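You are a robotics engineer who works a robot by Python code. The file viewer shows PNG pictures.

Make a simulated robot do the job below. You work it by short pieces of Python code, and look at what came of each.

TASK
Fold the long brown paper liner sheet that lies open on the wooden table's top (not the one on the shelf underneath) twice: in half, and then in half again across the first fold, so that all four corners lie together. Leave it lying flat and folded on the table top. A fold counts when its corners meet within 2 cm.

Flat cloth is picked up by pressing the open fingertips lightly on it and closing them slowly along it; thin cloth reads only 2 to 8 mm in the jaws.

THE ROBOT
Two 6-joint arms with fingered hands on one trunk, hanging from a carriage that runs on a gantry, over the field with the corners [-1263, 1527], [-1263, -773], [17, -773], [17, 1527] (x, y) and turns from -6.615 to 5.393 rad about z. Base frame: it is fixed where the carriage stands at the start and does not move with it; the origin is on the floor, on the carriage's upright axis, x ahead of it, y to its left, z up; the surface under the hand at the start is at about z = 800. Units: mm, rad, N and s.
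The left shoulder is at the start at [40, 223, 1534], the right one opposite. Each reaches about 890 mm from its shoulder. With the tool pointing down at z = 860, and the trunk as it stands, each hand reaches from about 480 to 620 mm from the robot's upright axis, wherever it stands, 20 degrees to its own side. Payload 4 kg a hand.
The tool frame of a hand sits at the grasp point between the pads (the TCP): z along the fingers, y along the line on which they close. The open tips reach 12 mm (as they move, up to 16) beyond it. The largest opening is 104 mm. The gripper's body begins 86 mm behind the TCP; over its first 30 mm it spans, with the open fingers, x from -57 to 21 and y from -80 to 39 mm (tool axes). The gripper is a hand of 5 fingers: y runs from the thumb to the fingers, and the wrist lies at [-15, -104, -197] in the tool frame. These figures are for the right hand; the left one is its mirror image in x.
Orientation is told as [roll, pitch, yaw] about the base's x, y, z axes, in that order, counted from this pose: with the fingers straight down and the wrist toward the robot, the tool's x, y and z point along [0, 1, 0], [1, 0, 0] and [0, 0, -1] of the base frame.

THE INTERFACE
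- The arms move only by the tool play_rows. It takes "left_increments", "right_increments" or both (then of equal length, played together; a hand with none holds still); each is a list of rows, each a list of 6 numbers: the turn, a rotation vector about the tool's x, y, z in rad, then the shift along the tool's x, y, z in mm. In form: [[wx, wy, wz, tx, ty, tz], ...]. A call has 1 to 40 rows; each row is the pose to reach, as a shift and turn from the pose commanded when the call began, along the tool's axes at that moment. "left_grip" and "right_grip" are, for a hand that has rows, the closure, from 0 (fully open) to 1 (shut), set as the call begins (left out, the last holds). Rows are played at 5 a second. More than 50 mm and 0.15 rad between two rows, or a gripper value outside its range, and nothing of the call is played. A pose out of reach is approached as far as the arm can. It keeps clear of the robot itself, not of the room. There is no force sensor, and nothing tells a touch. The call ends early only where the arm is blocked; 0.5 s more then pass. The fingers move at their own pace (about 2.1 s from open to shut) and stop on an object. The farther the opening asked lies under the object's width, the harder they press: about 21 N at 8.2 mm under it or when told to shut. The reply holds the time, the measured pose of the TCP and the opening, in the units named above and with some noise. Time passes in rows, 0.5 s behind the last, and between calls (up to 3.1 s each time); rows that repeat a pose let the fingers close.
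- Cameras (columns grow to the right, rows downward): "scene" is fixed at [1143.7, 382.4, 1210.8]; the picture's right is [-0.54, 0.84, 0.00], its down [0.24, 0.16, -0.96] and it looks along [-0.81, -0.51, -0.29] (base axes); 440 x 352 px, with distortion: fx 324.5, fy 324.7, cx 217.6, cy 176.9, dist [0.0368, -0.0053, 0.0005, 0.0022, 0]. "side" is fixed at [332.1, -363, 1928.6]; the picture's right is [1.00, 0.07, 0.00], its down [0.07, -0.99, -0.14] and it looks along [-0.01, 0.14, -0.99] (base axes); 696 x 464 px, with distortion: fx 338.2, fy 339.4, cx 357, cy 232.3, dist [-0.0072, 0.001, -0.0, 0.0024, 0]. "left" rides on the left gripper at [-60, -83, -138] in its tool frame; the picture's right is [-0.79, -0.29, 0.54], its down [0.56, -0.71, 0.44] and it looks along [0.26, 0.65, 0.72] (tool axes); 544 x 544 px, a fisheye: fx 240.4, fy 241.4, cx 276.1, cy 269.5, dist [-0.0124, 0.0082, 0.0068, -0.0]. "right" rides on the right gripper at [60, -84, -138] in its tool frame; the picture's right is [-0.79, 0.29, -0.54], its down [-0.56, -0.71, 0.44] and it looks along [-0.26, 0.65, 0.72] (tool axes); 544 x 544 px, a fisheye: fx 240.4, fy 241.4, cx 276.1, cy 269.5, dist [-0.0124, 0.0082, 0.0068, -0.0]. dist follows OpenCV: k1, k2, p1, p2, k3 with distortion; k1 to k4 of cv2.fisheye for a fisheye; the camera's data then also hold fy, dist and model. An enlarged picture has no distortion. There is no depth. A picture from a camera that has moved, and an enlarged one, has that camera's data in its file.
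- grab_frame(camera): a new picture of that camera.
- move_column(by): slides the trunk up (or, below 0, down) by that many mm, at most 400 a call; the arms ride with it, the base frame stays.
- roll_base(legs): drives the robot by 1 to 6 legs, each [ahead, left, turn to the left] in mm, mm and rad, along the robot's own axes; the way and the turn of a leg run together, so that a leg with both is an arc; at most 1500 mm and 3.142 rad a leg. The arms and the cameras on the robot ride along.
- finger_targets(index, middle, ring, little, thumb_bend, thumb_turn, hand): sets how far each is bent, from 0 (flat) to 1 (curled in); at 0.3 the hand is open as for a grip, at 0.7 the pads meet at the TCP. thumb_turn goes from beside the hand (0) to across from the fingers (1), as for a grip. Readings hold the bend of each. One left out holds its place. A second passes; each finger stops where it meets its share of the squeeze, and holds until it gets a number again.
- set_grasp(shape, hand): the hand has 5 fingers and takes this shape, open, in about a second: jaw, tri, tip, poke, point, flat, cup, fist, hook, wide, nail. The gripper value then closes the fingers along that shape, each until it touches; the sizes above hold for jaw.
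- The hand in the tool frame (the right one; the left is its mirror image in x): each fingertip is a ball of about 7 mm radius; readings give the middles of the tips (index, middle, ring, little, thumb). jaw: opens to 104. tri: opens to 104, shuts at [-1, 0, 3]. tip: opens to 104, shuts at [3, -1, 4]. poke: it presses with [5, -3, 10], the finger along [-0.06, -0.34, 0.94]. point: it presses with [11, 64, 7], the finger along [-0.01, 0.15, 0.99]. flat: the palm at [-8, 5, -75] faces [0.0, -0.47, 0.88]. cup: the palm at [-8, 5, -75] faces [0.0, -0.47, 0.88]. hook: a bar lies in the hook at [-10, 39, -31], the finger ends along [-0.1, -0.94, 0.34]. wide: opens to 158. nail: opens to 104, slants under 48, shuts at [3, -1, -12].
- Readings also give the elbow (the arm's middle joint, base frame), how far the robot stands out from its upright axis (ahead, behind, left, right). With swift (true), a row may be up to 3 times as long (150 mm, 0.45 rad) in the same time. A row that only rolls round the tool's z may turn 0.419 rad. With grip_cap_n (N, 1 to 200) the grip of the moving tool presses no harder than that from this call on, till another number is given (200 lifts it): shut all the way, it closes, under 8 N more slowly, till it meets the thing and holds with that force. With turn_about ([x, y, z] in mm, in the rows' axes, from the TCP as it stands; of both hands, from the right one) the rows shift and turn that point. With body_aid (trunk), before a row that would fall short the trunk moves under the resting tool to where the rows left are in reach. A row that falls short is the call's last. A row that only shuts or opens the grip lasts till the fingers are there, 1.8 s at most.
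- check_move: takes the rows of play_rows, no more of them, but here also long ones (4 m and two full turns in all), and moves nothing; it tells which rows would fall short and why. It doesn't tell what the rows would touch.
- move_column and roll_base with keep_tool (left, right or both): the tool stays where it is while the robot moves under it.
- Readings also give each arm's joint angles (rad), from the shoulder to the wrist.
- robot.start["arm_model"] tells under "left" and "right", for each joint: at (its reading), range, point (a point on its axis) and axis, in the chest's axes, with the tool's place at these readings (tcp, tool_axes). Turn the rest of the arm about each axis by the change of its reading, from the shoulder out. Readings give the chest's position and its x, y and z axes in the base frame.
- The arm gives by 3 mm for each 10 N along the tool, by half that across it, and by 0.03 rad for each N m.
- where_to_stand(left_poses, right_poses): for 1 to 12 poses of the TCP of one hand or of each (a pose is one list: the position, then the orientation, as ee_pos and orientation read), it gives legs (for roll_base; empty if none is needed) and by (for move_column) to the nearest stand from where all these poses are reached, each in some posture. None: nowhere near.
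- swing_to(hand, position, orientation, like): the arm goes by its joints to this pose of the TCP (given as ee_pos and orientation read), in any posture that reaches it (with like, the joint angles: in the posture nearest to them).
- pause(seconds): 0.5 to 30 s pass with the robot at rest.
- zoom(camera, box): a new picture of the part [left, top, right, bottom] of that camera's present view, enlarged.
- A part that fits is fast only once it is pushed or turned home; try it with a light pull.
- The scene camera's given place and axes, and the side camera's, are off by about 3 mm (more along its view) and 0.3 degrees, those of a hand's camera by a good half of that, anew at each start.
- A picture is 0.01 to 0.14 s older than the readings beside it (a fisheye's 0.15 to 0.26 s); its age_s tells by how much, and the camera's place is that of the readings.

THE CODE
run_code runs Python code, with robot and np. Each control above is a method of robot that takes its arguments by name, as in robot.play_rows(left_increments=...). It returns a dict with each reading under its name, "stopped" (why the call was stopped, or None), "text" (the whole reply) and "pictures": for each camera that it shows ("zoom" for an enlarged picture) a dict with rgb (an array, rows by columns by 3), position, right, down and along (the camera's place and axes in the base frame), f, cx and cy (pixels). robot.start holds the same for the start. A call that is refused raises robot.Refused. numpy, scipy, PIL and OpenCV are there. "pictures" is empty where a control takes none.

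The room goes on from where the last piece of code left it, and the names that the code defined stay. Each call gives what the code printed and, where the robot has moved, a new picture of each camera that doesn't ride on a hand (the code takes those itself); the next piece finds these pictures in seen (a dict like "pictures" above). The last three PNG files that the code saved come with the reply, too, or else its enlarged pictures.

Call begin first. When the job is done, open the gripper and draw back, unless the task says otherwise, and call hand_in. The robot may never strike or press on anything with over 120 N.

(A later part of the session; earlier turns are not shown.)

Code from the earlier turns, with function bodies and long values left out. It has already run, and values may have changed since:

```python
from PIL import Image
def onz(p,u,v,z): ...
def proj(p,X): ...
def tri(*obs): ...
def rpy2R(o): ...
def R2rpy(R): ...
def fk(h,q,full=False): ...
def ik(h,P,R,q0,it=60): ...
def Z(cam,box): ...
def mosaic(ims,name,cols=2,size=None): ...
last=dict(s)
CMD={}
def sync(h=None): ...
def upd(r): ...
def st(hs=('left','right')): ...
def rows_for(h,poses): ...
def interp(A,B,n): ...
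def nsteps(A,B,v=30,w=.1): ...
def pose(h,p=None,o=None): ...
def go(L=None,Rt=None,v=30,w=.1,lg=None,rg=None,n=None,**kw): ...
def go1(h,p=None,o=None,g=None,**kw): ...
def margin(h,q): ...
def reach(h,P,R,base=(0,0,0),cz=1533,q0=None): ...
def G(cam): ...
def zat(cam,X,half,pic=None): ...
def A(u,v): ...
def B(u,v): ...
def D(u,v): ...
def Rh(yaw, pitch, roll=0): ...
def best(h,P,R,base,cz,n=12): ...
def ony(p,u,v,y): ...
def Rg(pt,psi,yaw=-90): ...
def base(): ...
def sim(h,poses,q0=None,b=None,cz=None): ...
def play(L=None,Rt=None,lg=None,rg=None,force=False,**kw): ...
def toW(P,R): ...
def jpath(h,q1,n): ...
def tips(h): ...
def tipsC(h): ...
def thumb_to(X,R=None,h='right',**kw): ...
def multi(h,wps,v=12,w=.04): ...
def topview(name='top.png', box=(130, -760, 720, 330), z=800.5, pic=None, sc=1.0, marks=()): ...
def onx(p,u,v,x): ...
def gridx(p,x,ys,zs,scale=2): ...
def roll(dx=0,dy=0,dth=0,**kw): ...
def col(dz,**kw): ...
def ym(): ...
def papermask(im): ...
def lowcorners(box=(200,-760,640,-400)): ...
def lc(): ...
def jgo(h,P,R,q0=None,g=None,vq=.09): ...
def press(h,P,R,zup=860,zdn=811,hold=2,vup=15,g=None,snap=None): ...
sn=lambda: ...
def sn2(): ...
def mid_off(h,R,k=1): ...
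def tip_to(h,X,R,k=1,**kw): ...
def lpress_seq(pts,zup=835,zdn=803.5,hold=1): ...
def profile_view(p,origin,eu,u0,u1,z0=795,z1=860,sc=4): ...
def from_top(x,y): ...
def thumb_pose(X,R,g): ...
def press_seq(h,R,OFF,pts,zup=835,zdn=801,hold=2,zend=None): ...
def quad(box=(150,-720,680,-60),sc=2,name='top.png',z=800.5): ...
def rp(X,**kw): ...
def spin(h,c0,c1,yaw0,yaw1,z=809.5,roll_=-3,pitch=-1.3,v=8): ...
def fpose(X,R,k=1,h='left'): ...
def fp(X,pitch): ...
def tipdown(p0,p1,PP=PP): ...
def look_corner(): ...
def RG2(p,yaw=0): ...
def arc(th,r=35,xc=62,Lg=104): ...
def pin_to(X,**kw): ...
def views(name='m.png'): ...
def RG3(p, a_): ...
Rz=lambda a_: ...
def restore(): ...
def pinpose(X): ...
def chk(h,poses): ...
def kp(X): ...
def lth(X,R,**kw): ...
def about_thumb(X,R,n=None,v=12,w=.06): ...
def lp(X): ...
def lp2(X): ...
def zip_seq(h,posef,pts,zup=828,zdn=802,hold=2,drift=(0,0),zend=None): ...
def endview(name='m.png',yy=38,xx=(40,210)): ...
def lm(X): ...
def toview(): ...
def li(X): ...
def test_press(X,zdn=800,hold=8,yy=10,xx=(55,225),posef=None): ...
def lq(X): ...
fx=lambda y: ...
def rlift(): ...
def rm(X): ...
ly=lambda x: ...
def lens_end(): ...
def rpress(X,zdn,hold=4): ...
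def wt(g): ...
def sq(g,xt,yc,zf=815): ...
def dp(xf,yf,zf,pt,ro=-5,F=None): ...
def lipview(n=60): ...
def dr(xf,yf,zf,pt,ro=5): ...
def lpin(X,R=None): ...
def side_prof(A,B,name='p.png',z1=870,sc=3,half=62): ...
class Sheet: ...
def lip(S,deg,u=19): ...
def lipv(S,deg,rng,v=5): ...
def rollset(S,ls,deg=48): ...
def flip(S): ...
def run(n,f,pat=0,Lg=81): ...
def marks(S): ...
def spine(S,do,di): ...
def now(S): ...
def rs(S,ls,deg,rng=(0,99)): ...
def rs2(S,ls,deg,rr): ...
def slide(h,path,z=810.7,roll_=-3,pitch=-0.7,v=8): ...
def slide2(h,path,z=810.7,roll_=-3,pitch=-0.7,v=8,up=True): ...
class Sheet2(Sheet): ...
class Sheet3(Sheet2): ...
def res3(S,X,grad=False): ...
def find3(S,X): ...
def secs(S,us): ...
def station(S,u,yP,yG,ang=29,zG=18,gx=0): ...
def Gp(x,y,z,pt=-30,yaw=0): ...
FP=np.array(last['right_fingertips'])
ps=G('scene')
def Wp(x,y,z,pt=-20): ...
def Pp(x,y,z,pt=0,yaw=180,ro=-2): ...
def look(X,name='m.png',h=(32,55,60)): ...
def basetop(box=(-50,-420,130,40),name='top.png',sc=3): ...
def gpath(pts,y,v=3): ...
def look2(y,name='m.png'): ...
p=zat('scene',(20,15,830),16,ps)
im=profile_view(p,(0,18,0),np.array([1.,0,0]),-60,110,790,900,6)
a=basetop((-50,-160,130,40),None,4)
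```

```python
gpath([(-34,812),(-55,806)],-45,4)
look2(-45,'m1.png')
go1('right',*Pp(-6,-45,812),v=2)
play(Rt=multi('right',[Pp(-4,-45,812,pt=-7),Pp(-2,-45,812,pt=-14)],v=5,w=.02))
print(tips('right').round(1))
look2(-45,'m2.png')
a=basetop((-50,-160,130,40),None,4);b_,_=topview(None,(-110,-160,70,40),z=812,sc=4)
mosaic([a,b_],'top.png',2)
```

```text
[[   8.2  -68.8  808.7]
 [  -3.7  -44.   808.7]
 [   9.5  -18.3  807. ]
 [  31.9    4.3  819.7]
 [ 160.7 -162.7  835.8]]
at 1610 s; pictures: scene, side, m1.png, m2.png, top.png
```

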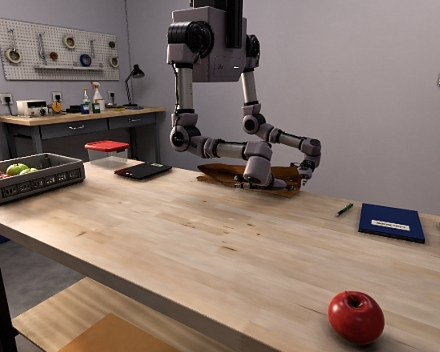

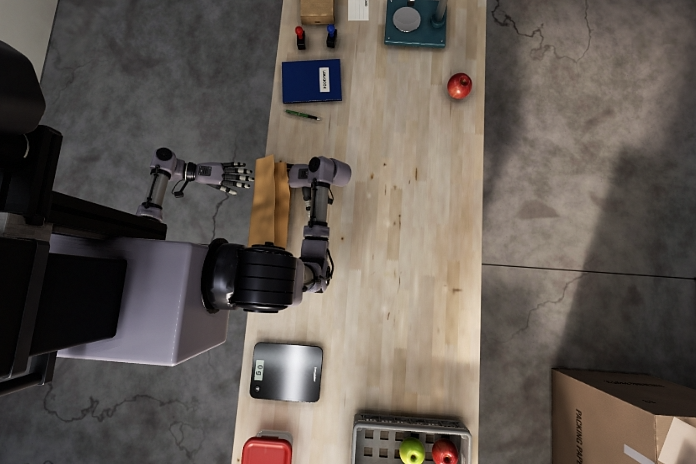

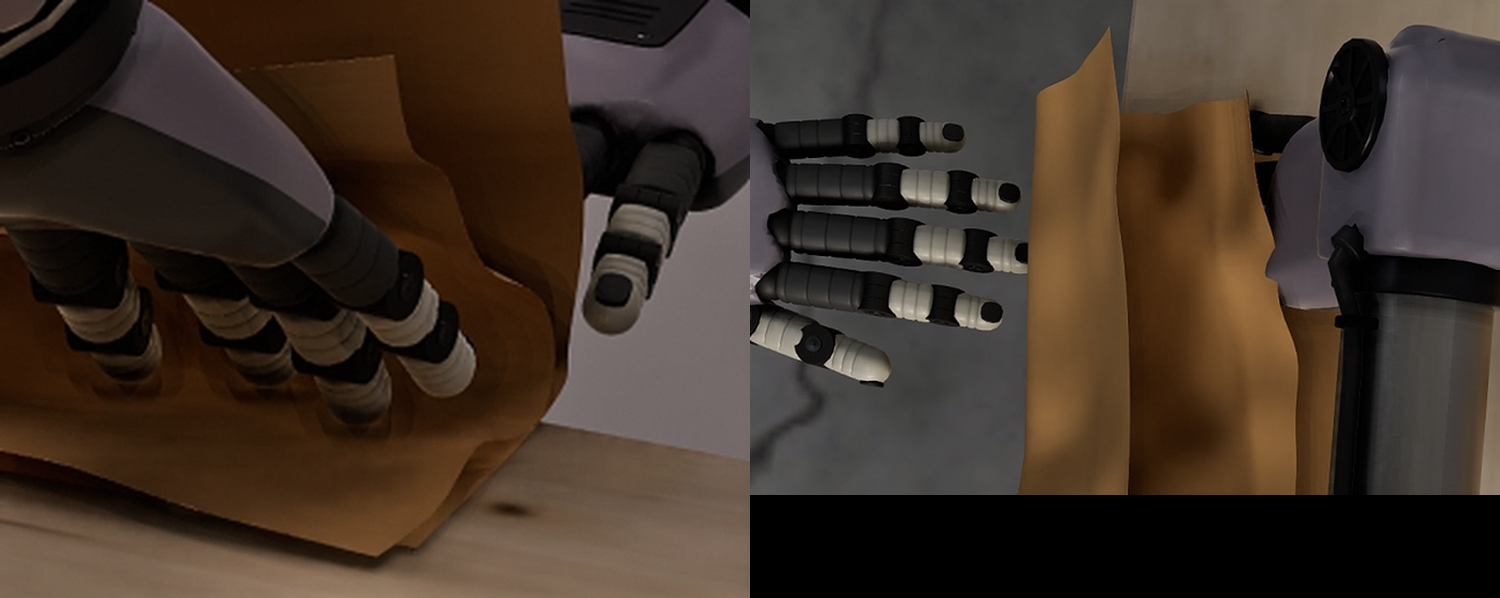

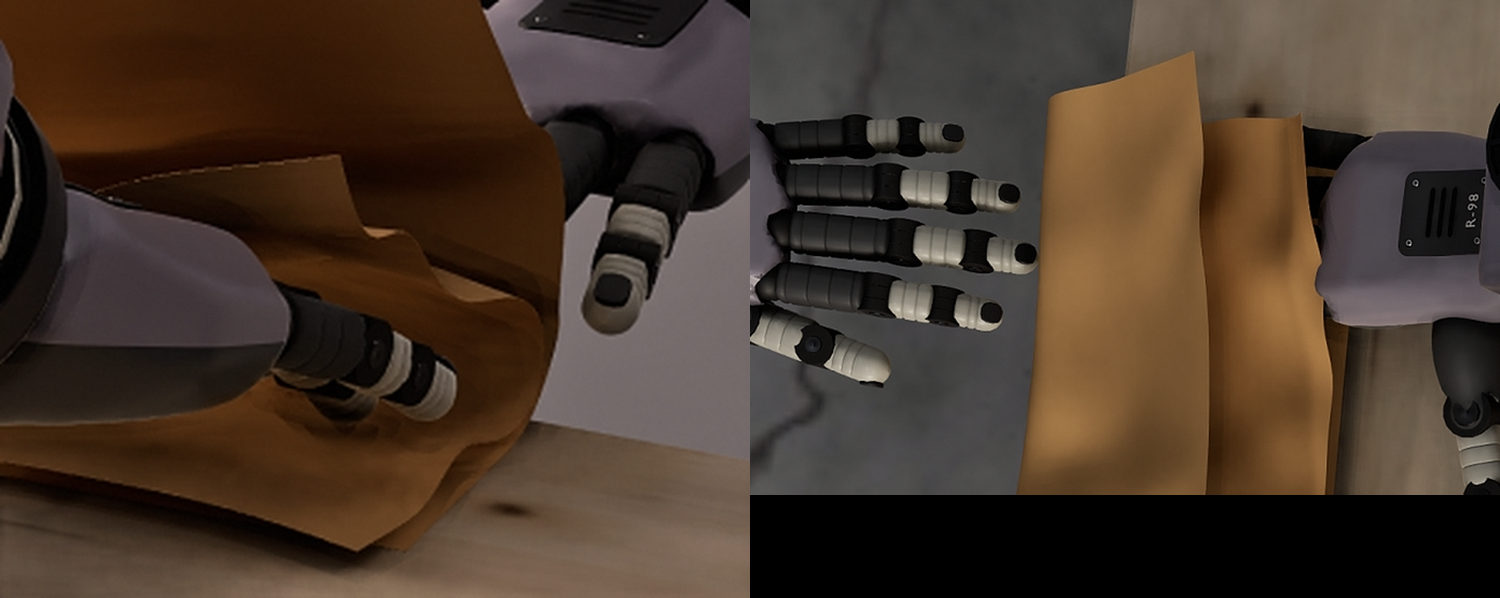

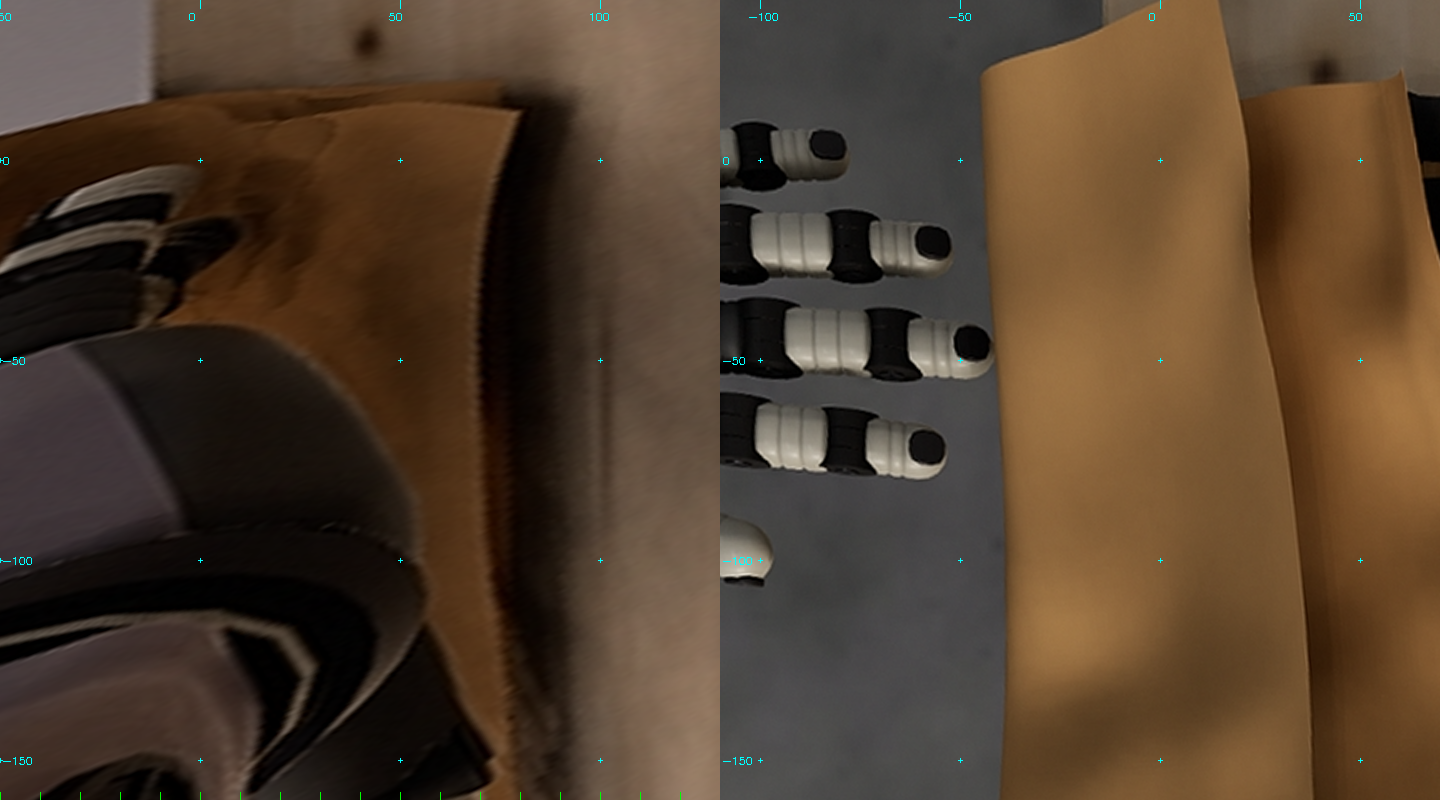

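```python
gpath([(-90,806)],-45,8)
go1('right',*Pp(12,-45,815,pt=-10),v=4,w=.02);go1('right',*Pp(12,-95,815,pt=-10),v=6)
roll(-95,0,0);print(base(),tips('right').round(1))
im,raw=topview('top.png',(-120,-470,260,70),sc=1.6)
mosaic([zat('scene',(30,-190,830),62,ps)],'m.png',1,1100)
```

```text
((-49.5, -503.6, 1.571), 1342.4) [[  20.9 -212.4  812.6]
 [   9.8 -187.6  812.9]
 [  22.3 -162.   811. ]
 [  43.7 -139.4  825.2]
 [ 171.  -306.3  850.6]]
at 1618 s; pictures: scene, side, top.png, m.png
```

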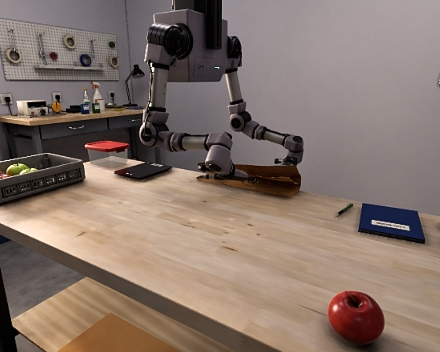

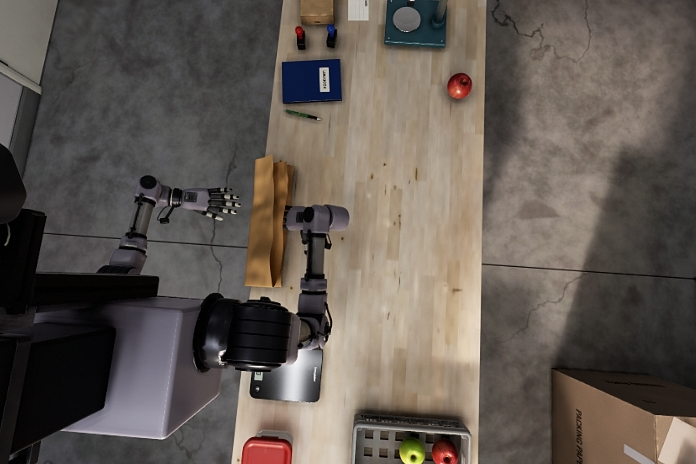

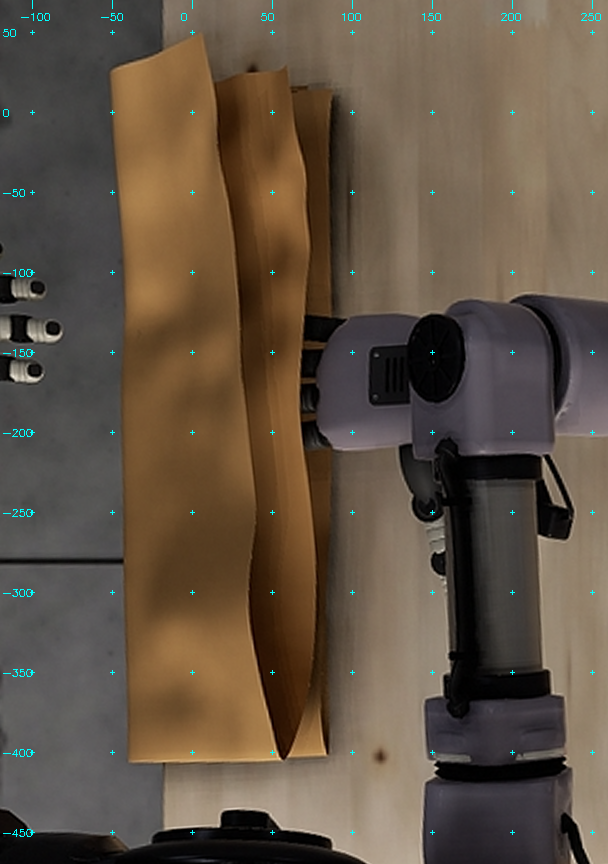

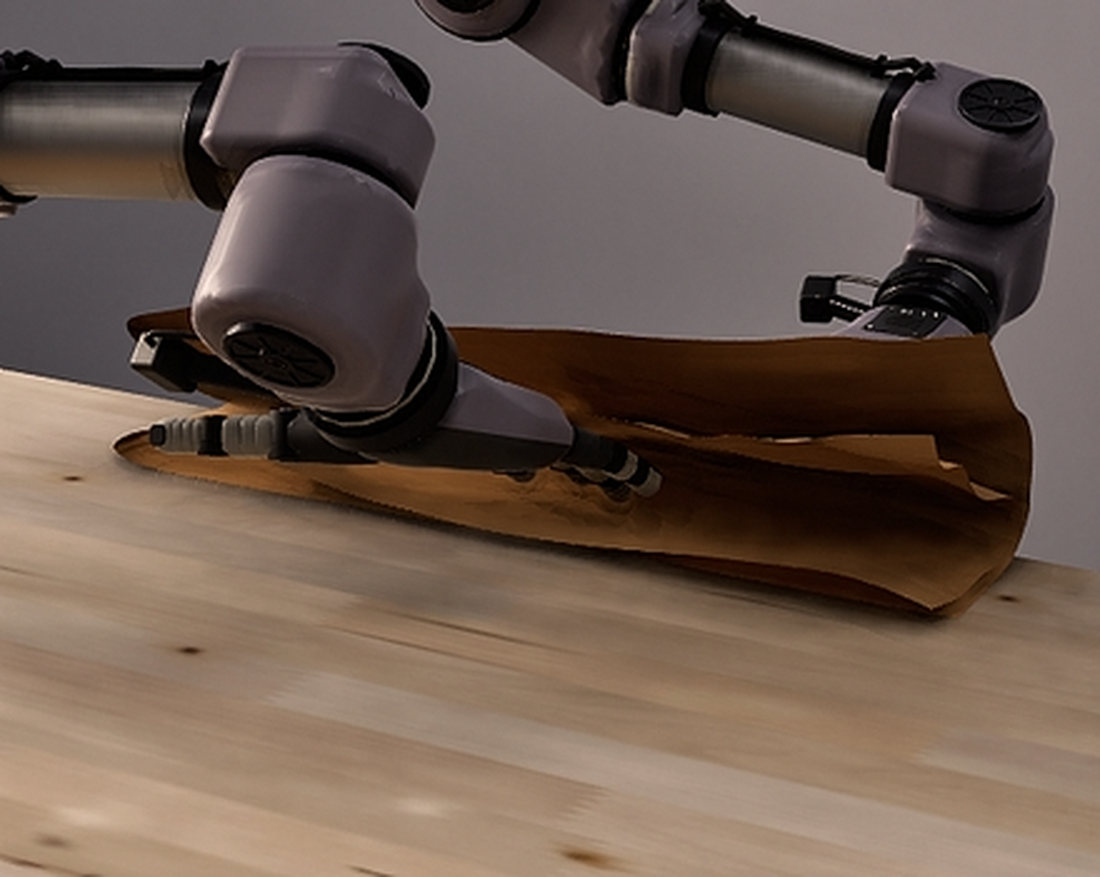

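```python
def Pp(x,y,z,pt=-14,yaw=180,ro=0): R=Rh(yaw,pt,ro);return (np.array([x,y,z])-R@FP[1],R)
print(((FP-FP[1])@Rh(180,-14,0).T).round(1).tolist(),((FP-FP[1])@Rh(180,-14,3).T).round(1).tolist())
def Pp(x,y,z,pt=-14,yaw=180,ro=-1.5): R=Rh(yaw,pt,ro);return (np.array([x,y,z])-R@FP[1],R)
go1('right',*Pp(10,-188,815),v=3,w=.02);go1('right',*Pp(-8,-188,815),v=3);print(tips('right').round(1))
go1('left',*Gp(-55,-188,800),v=10)
b_,_=topview(None,(-110,-290,130,40),z=801,sc=2.5);Image.fromarray(b_).save('t1.png')
```

```text
[[11.5, -24.2, -0.5], [0.0, 0.0, 0.0], [12.0, 25.2, -2.6], [34.3, 49.2, 9.1], [162.1, -116.3, 30.6]] [[11.8, -24.0, 0.7], [0.0, 0.0, 0.0], [11.7, 25.2, -3.9], [33.7, 50.0, 6.5], [163.6, -112.5, 36.4]]
[[   4.8 -212.6  815.4]
 [  -6.2 -187.7  816.3]
 [   6.  -162.1  813.1]
 [  28.4 -139.4  825.5]
 [ 157.5 -306.   842.9]]
at 1623 s; pictures: scene, side, t1.png
```

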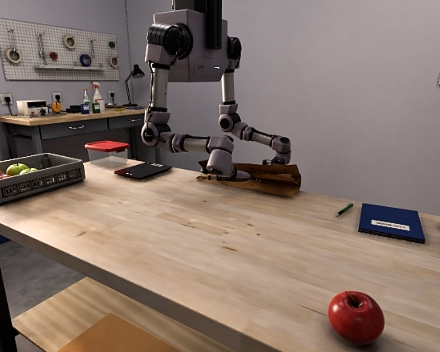

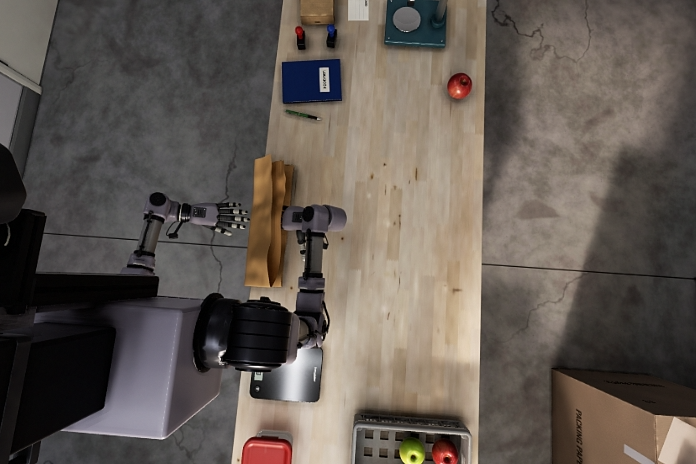

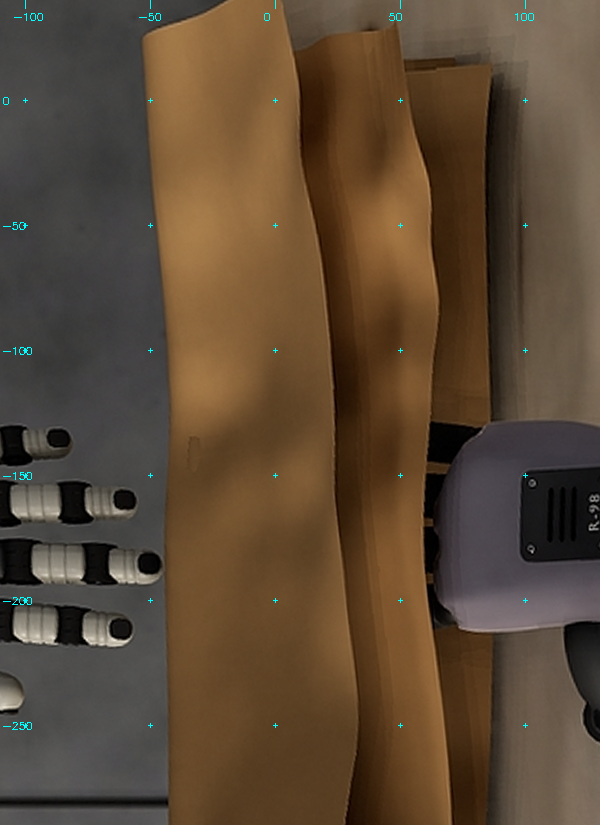

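```python
cm=dict(CMD);upd(robot.finger_targets(middle=.03,hand='right'));upd(robot.pause(seconds=1));CMD.update(cm)
FP=np.array(last['right_fingertips']);print(FP[:3])
def Pp(x,y,z,pt=-14,yaw=180,ro=-2.5): R=Rh(yaw,pt,ro);return (np.array([x,y,z])-R@FP[1],R)
print(((FP-FP[1])@Rh(180,-14,-2.5).T).round(1).tolist())
go1('right',*Pp(-11,-188,813),v=2,w=.02);go1('right',*Pp(-11,-188,805.5),v=2);print(tips('right').round(1))
gpath([(-42,803),(-36,808),(-31,813),(-27,816)],-188)
print(tips('left')[1].round(1),tips('right')[1].round(1))
def look3(y,name='m.png'):
    a=zat('scene',(10,y+60,830),42,ps);b=zat('side',(10,y+40,820),75)
    mosaic([a,b],name,2,800)
look3(-188)
```

```text
[[ 15.   95.5 -23. ]
 [ -9.8 102.2 -16.2]
 [-35.4  93.8 -19.9]]
[[7.9, -25.1, 3.9], [0.0, 0.0, 0.0], [9.3, 25.4, 2.6], [31.8, 47.9, 15.5], [160.2, -119.6, 30.2]]
[[  -2.8 -214.1  810.5]
 [ -11.9 -189.1  806.5]
 [  -1.5 -163.6  808.9]
 [  21.1 -141.1  821.5]
 [ 149.7 -308.3  836.5]]
[ -28.2 -186.7  817.1] [  -9.8 -189.1  810.2]
at 1631 s; pictures: scene, side, m.png
```

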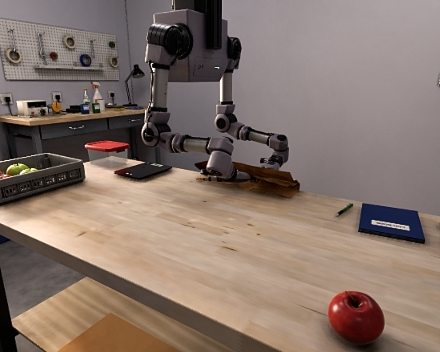

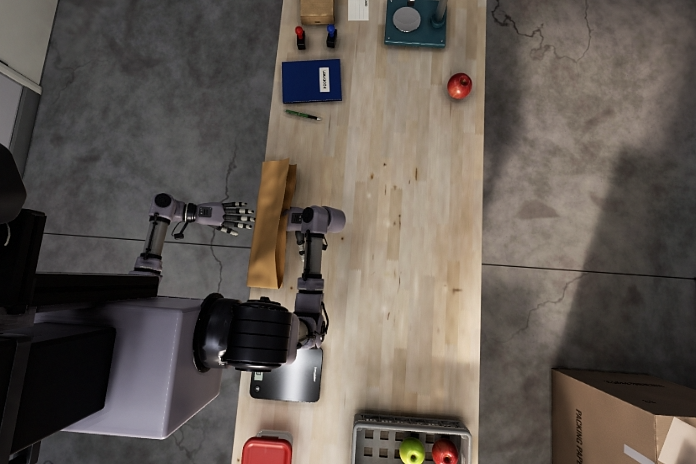

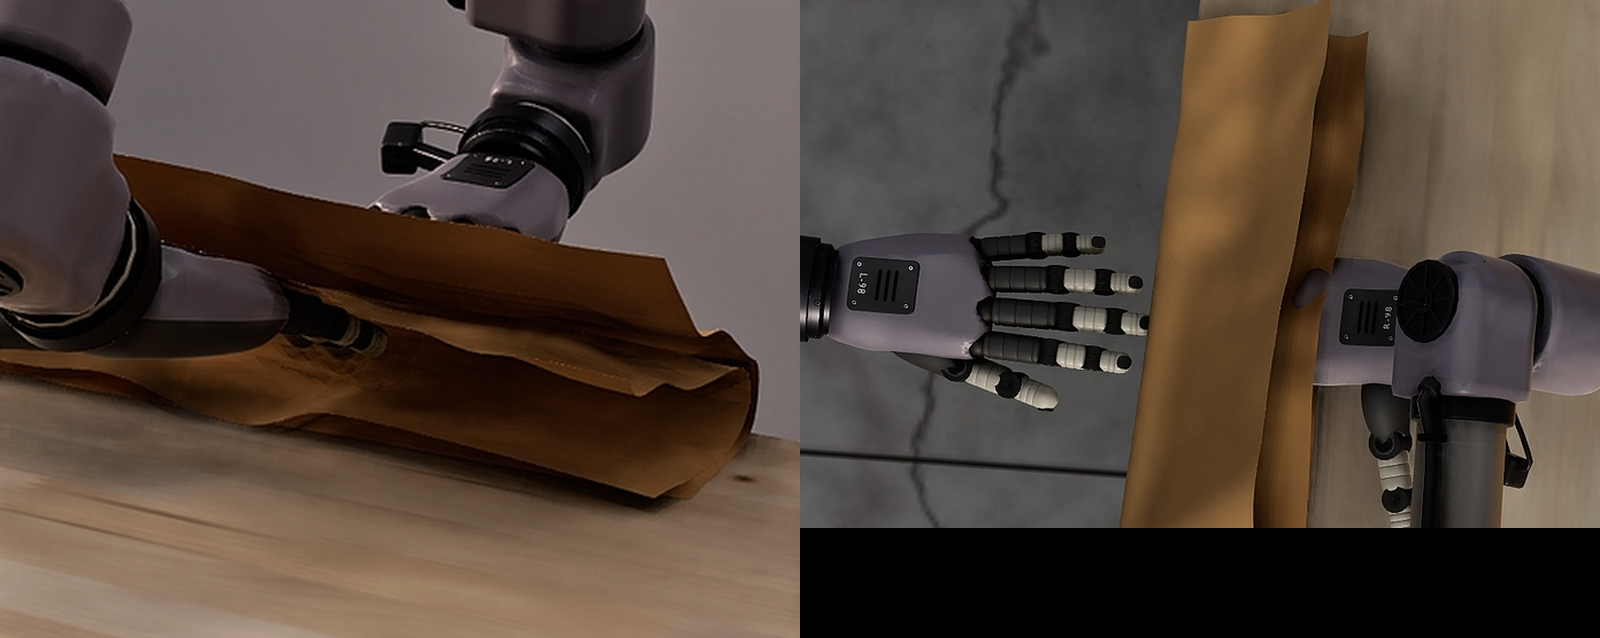

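```python
go1('right',*Pp(-11,-188,804),v=1)
gpath([(-23,818),(-21,820)],-188,2)
print(tips('left')[1].round(1),tips('right')[1].round(1))
look3(-188,'m1.png')
gpath([(-34,813),(-60,806)],-188,4)
go1('right',*Pp(-9,-188,812),v=2)
look3(-188,'m2.png')
b_,_=topview(None,(-110,-430,130,50),z=801,sc=2);Image.fromarray(b_).save('t1.png')
```

```text
[ -25.9 -186.   818.9] [ -10.2 -189.3  812.3]
at 1638 s; pictures: scene, side, m1.png, m2.png, t1.png
```

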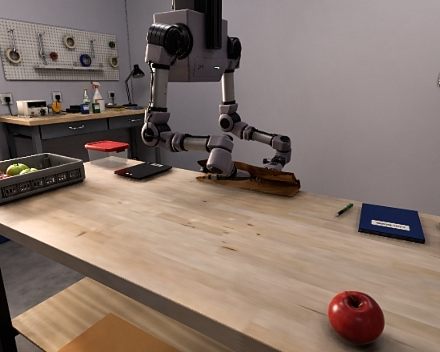

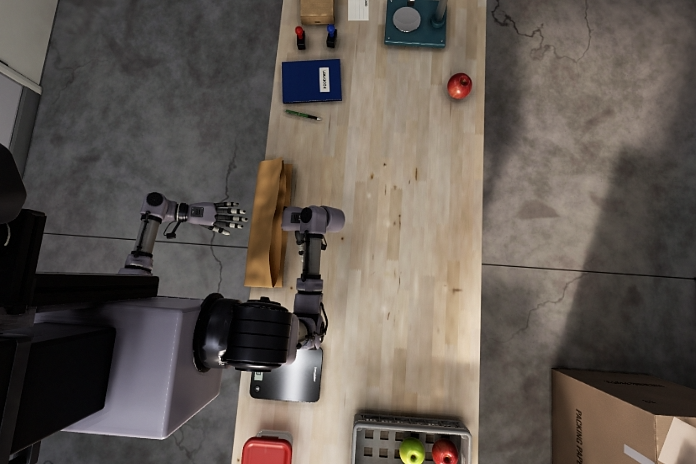

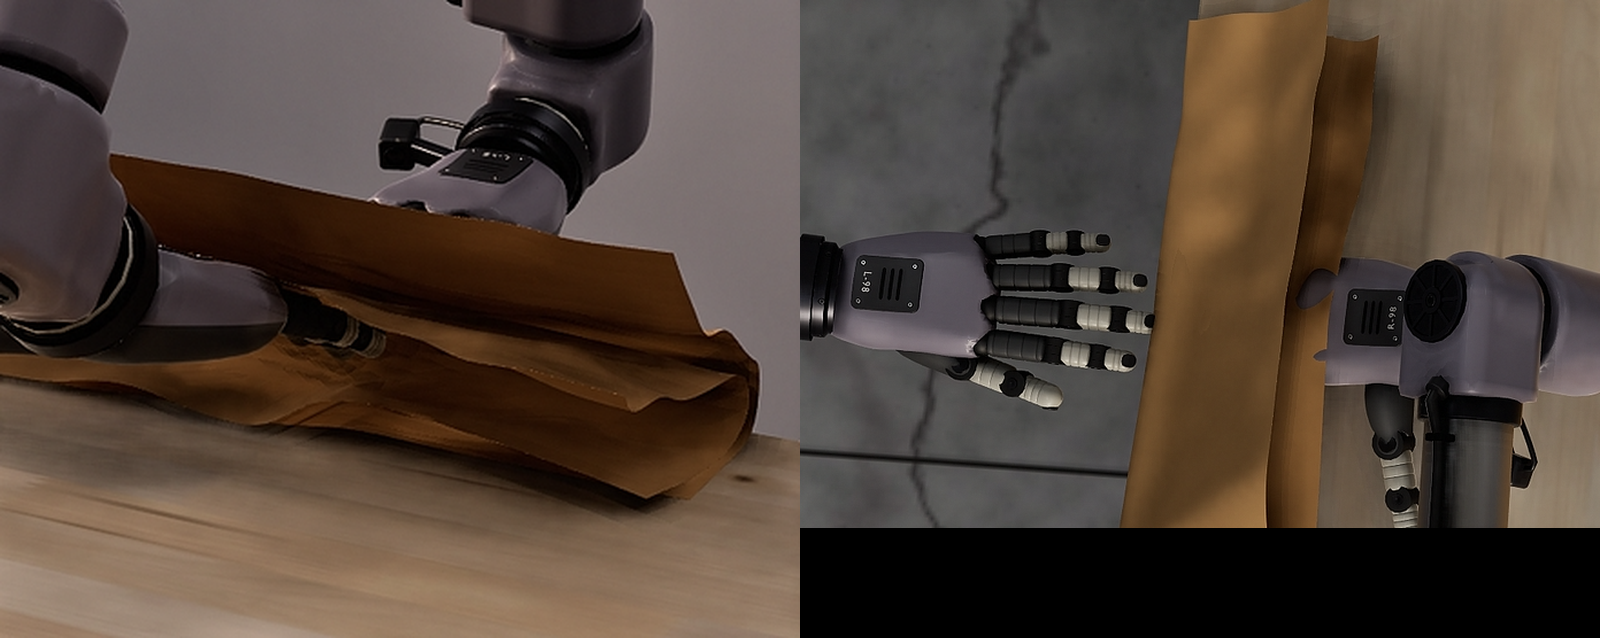

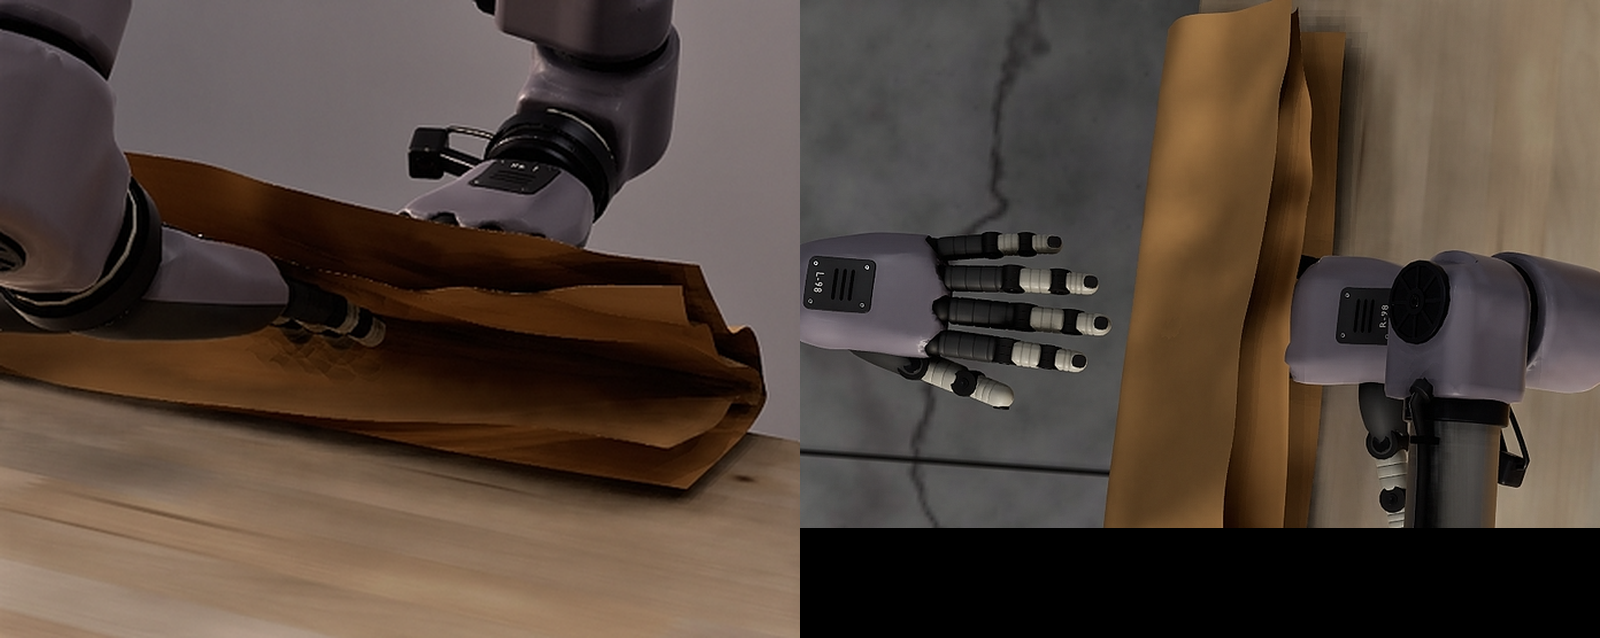

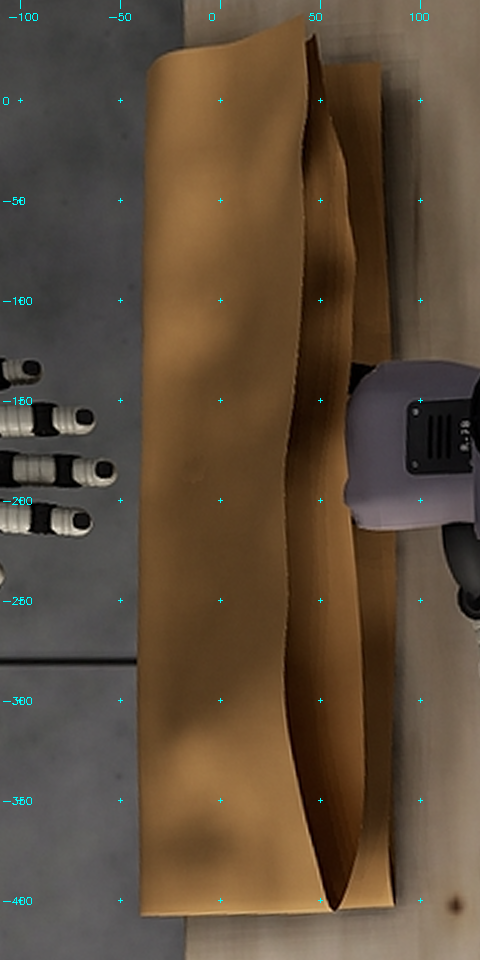

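```python
go1('right',*Pp(5,-188,815),v=4);gpath([(-75,803)],-188,8)
roll(-117,0,0);print(base(),tips('right').round(1))
y=-305
go1('right',*Pp(-10,y,814),v=3,w=.02);go1('left',*Gp(-55,y,800),v=10)
mosaic([zat('scene',(10,y+60,830),50,ps),zat('side',(10,y+40,820),75),G('left'),G('right')],'m.png',2,700)
```

```text
((-54.9, -621.6, 1.571), 1343.3) [[  14.2 -328.7  819. ]
 [   6.4 -302.6  815.1]
 [  15.6 -278.2  817.6]
 [  38.1 -255.7  830.5]
 [ 166.6 -423.   845.8]]
at 1647 s; pictures: scene, side, m.png
```

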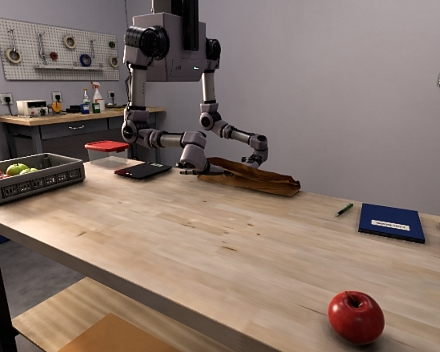

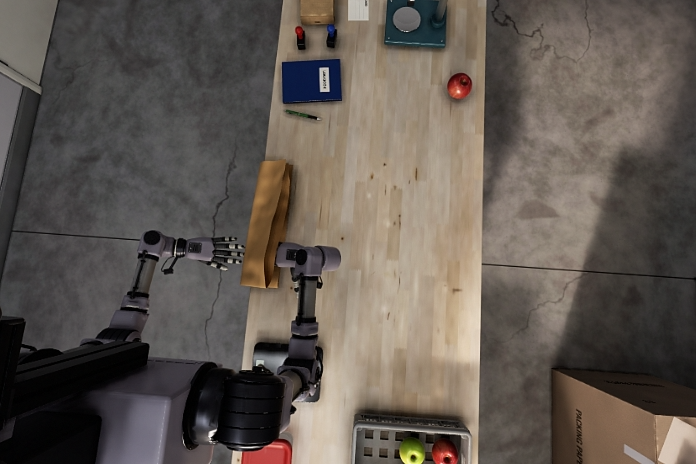

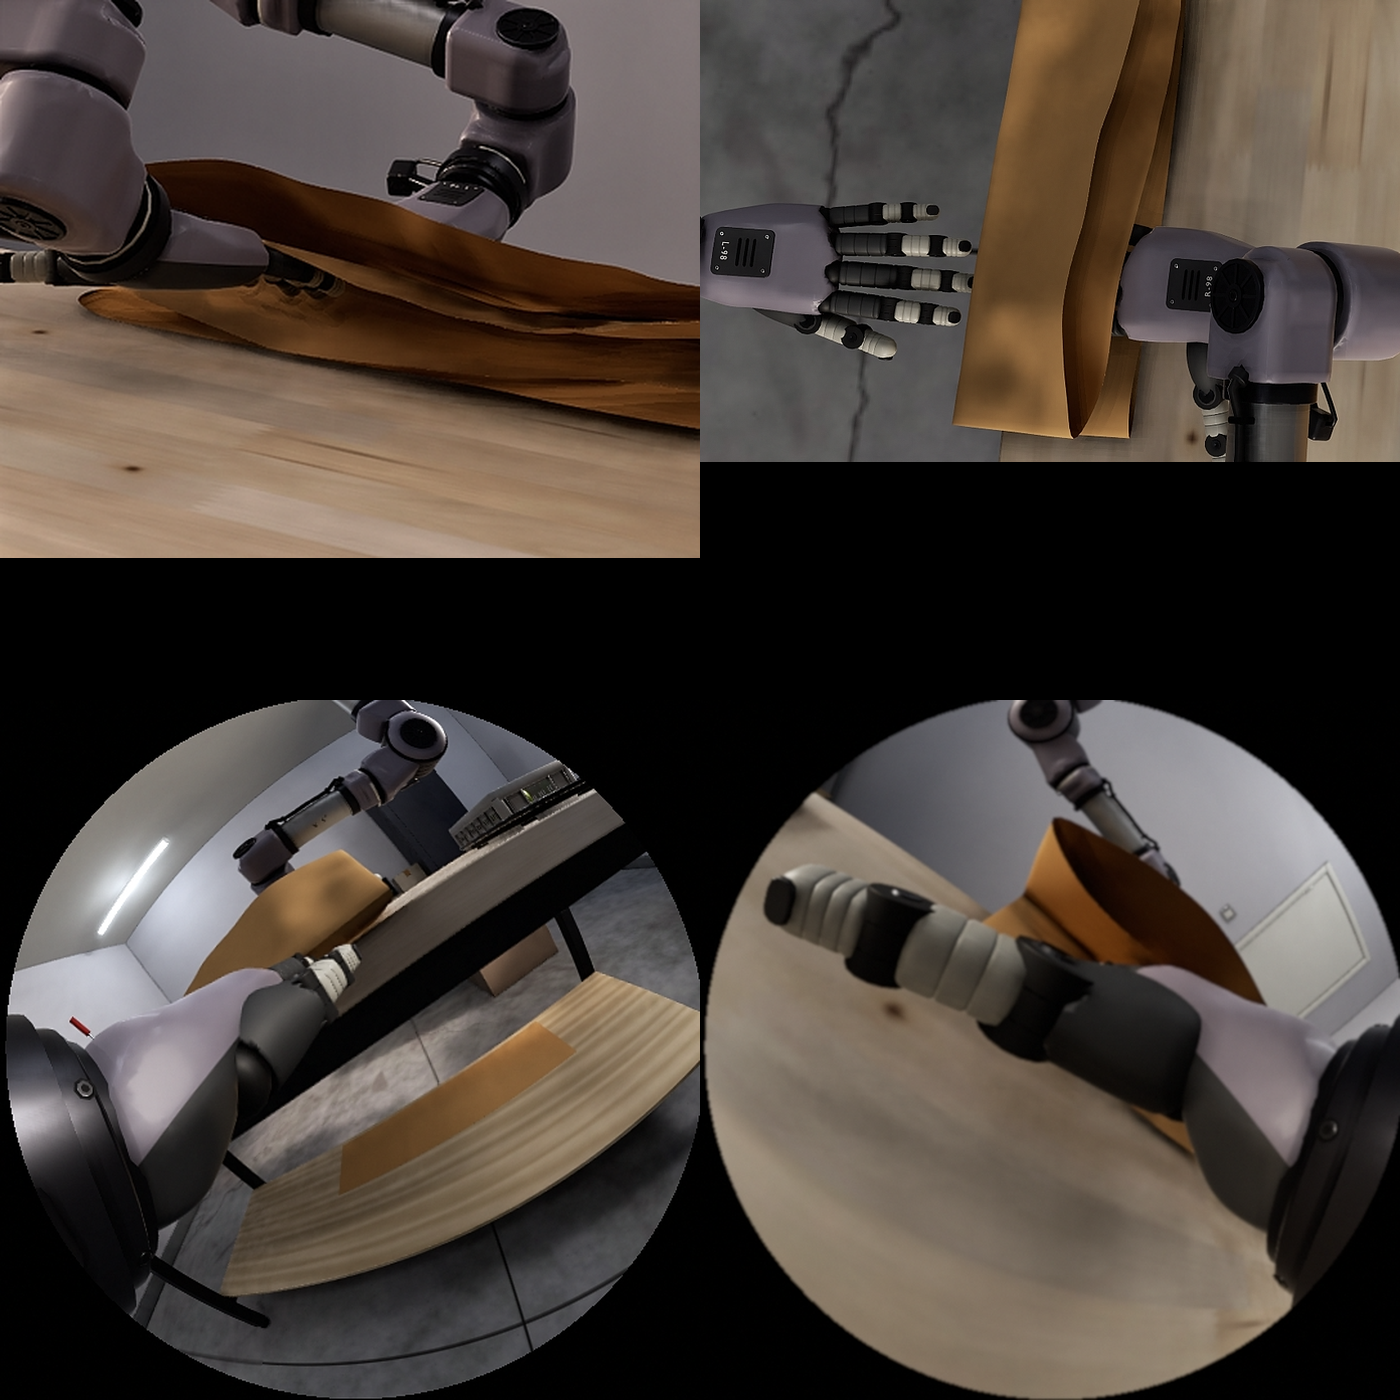

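```python
go1('left',*Gp(-75,y,798),v=8)
go1('right',*Pp(-10,y,805),v=2);go1('right',*Pp(12,y,805),v=3);go1('right',*Pp(12,y,811),v=2);go1('right',*Pp(-6,y,811),v=2)
print(tips('right')[1].round(1))
b_,_=topview(None,(-110,-430,130,50),z=801,sc=2.2);Image.fromarray(b_).save('t1.png')
```

```text
[  -7.4 -305.2  811. ]
at 1655 s; pictures: scene, side, t1.png
```

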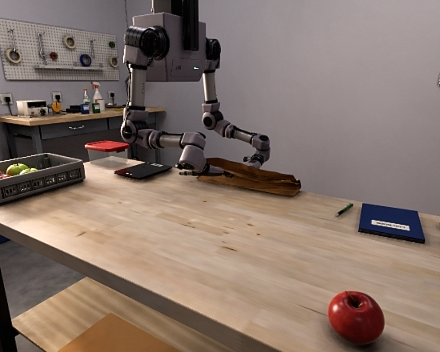

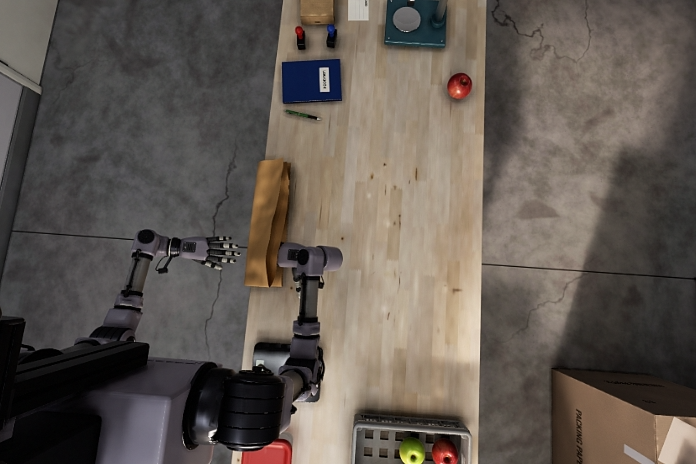

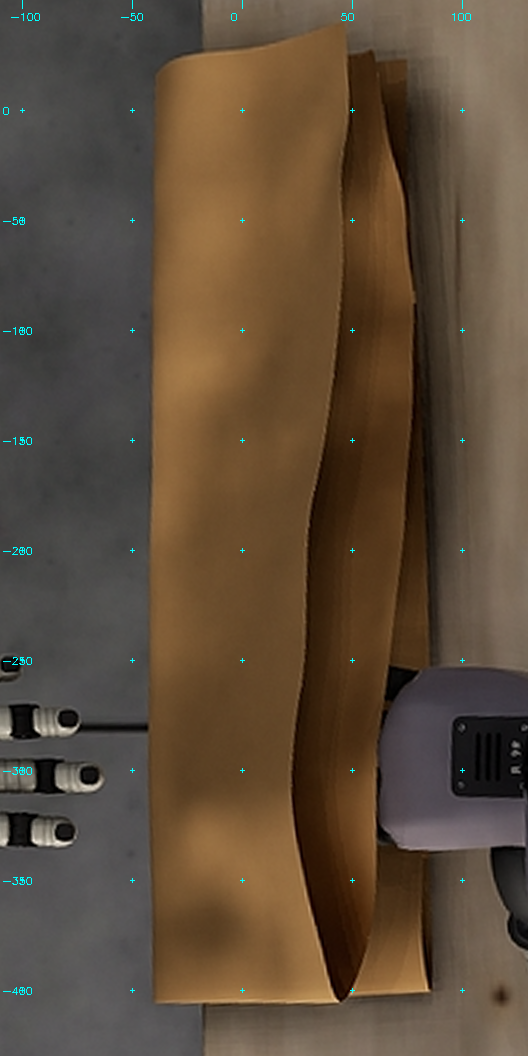

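```python
def wrap(y,xp=-11,pts=None,look_=None):
    go1('right',*Pp(xp,y,811),v=2);go1('right',*Pp(xp,y,802),v=2)
    go1('left',*Gp(-55,y,798),v=10)
    gpath([(-42,801),(-36,807),(-31,813),(xp-16,816)],y);gpath([(xp-12,818),(xp-9,821)],y,2)
    print(tips('left')[1].round(1),tips('right')[:3].round(1).tolist())
    if look_: look3(y,look_)
    gpath([(-34,813),(-62,803)],y,4);go1('right',*Pp(xp+1,y,812),v=2)
wrap(-305,look_='m1.png')
look3(-305,'m2.png')
```

```text
[ -20.  -302.8  825.9] [[-2.4, -328.1, 808.6], [-12.8, -303.0, 806.5], [-1.1, -277.6, 807.3]]
at 1669 s; pictures: scene, side, m1.png, m2.png
```

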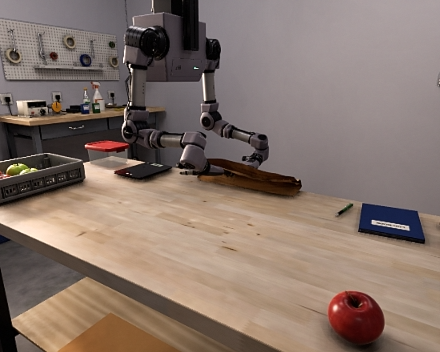

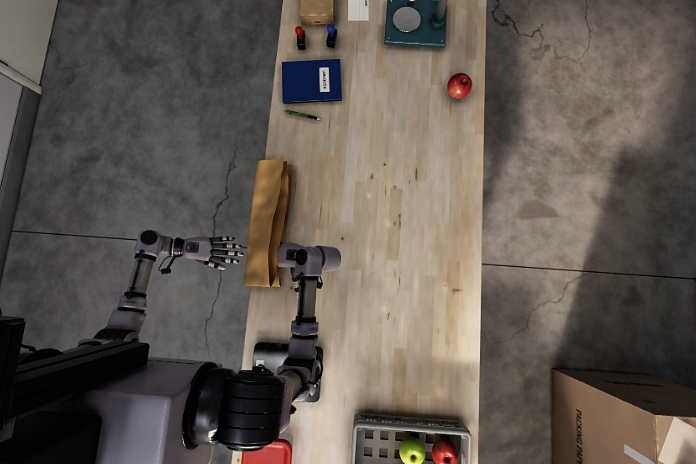

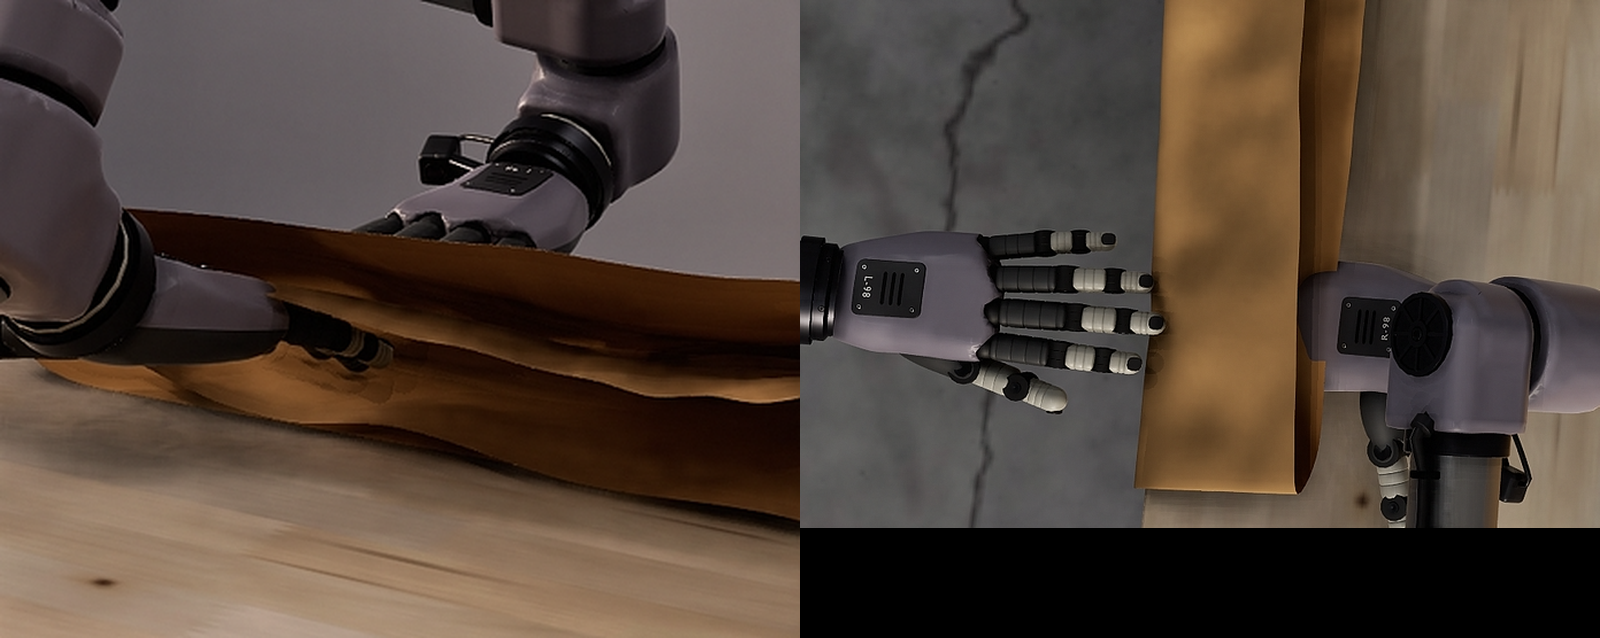

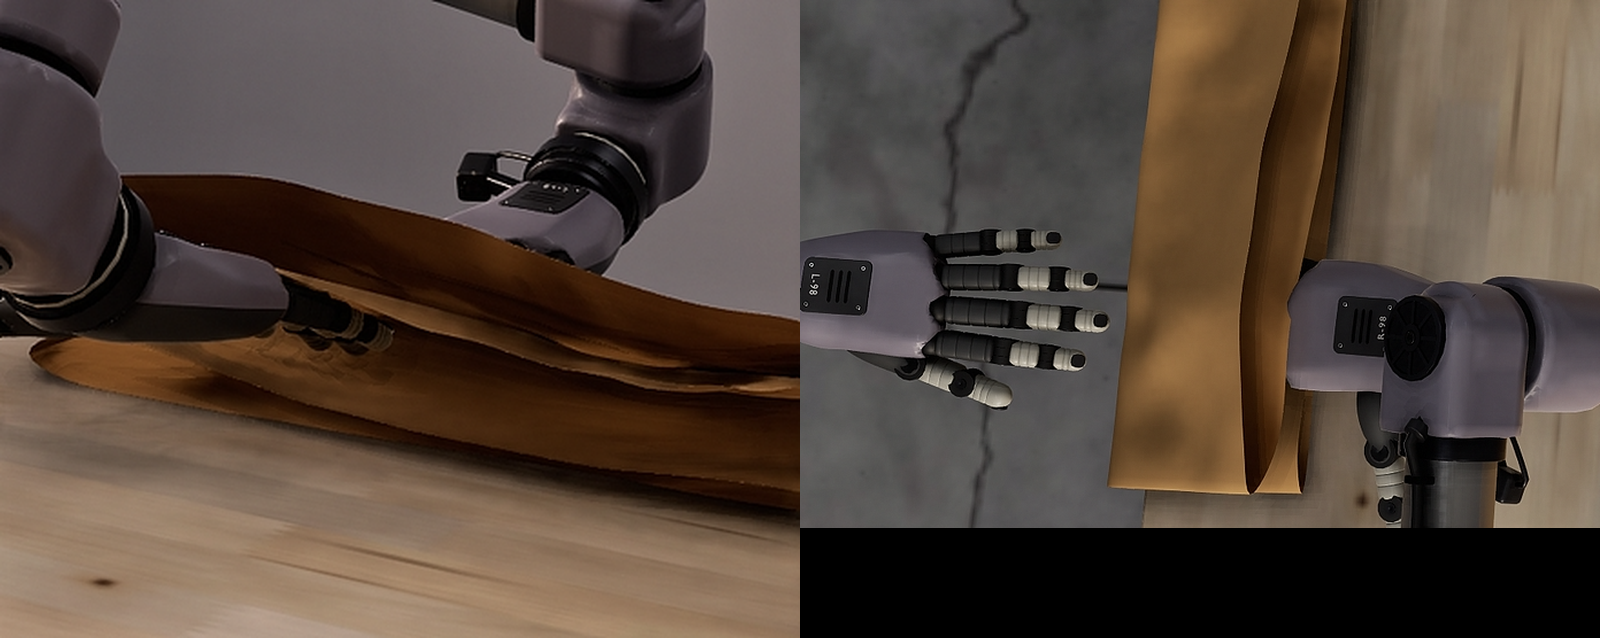

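```python
go1('right',*Pp(-8,-305,805),v=2);go1('right',*Pp(-2,-305,805),v=2);go1('right',*Pp(-2,-305,813),v=2);go1('right',*Pp(8,-305,814),v=3)
gpath([(-85,800)],-305,8)
roll(150,0,0);print(base(),tips('right')[1].round(1))
go1('right',*Pp(8,-105,814),v=6);go1('left',*Gp(-80,-105,798),v=10)
b_,_=topview(None,(-110,-430,130,50),z=801,sc=2.2);Image.fromarray(b_).save('t1.png')
look3(-105)
```

```text
((-50.3, -469.6, 1.566), 1343.1) [   4.6 -154.   814. ]
at 1684 s; pictures: scene, side, t1.png, m.png
```

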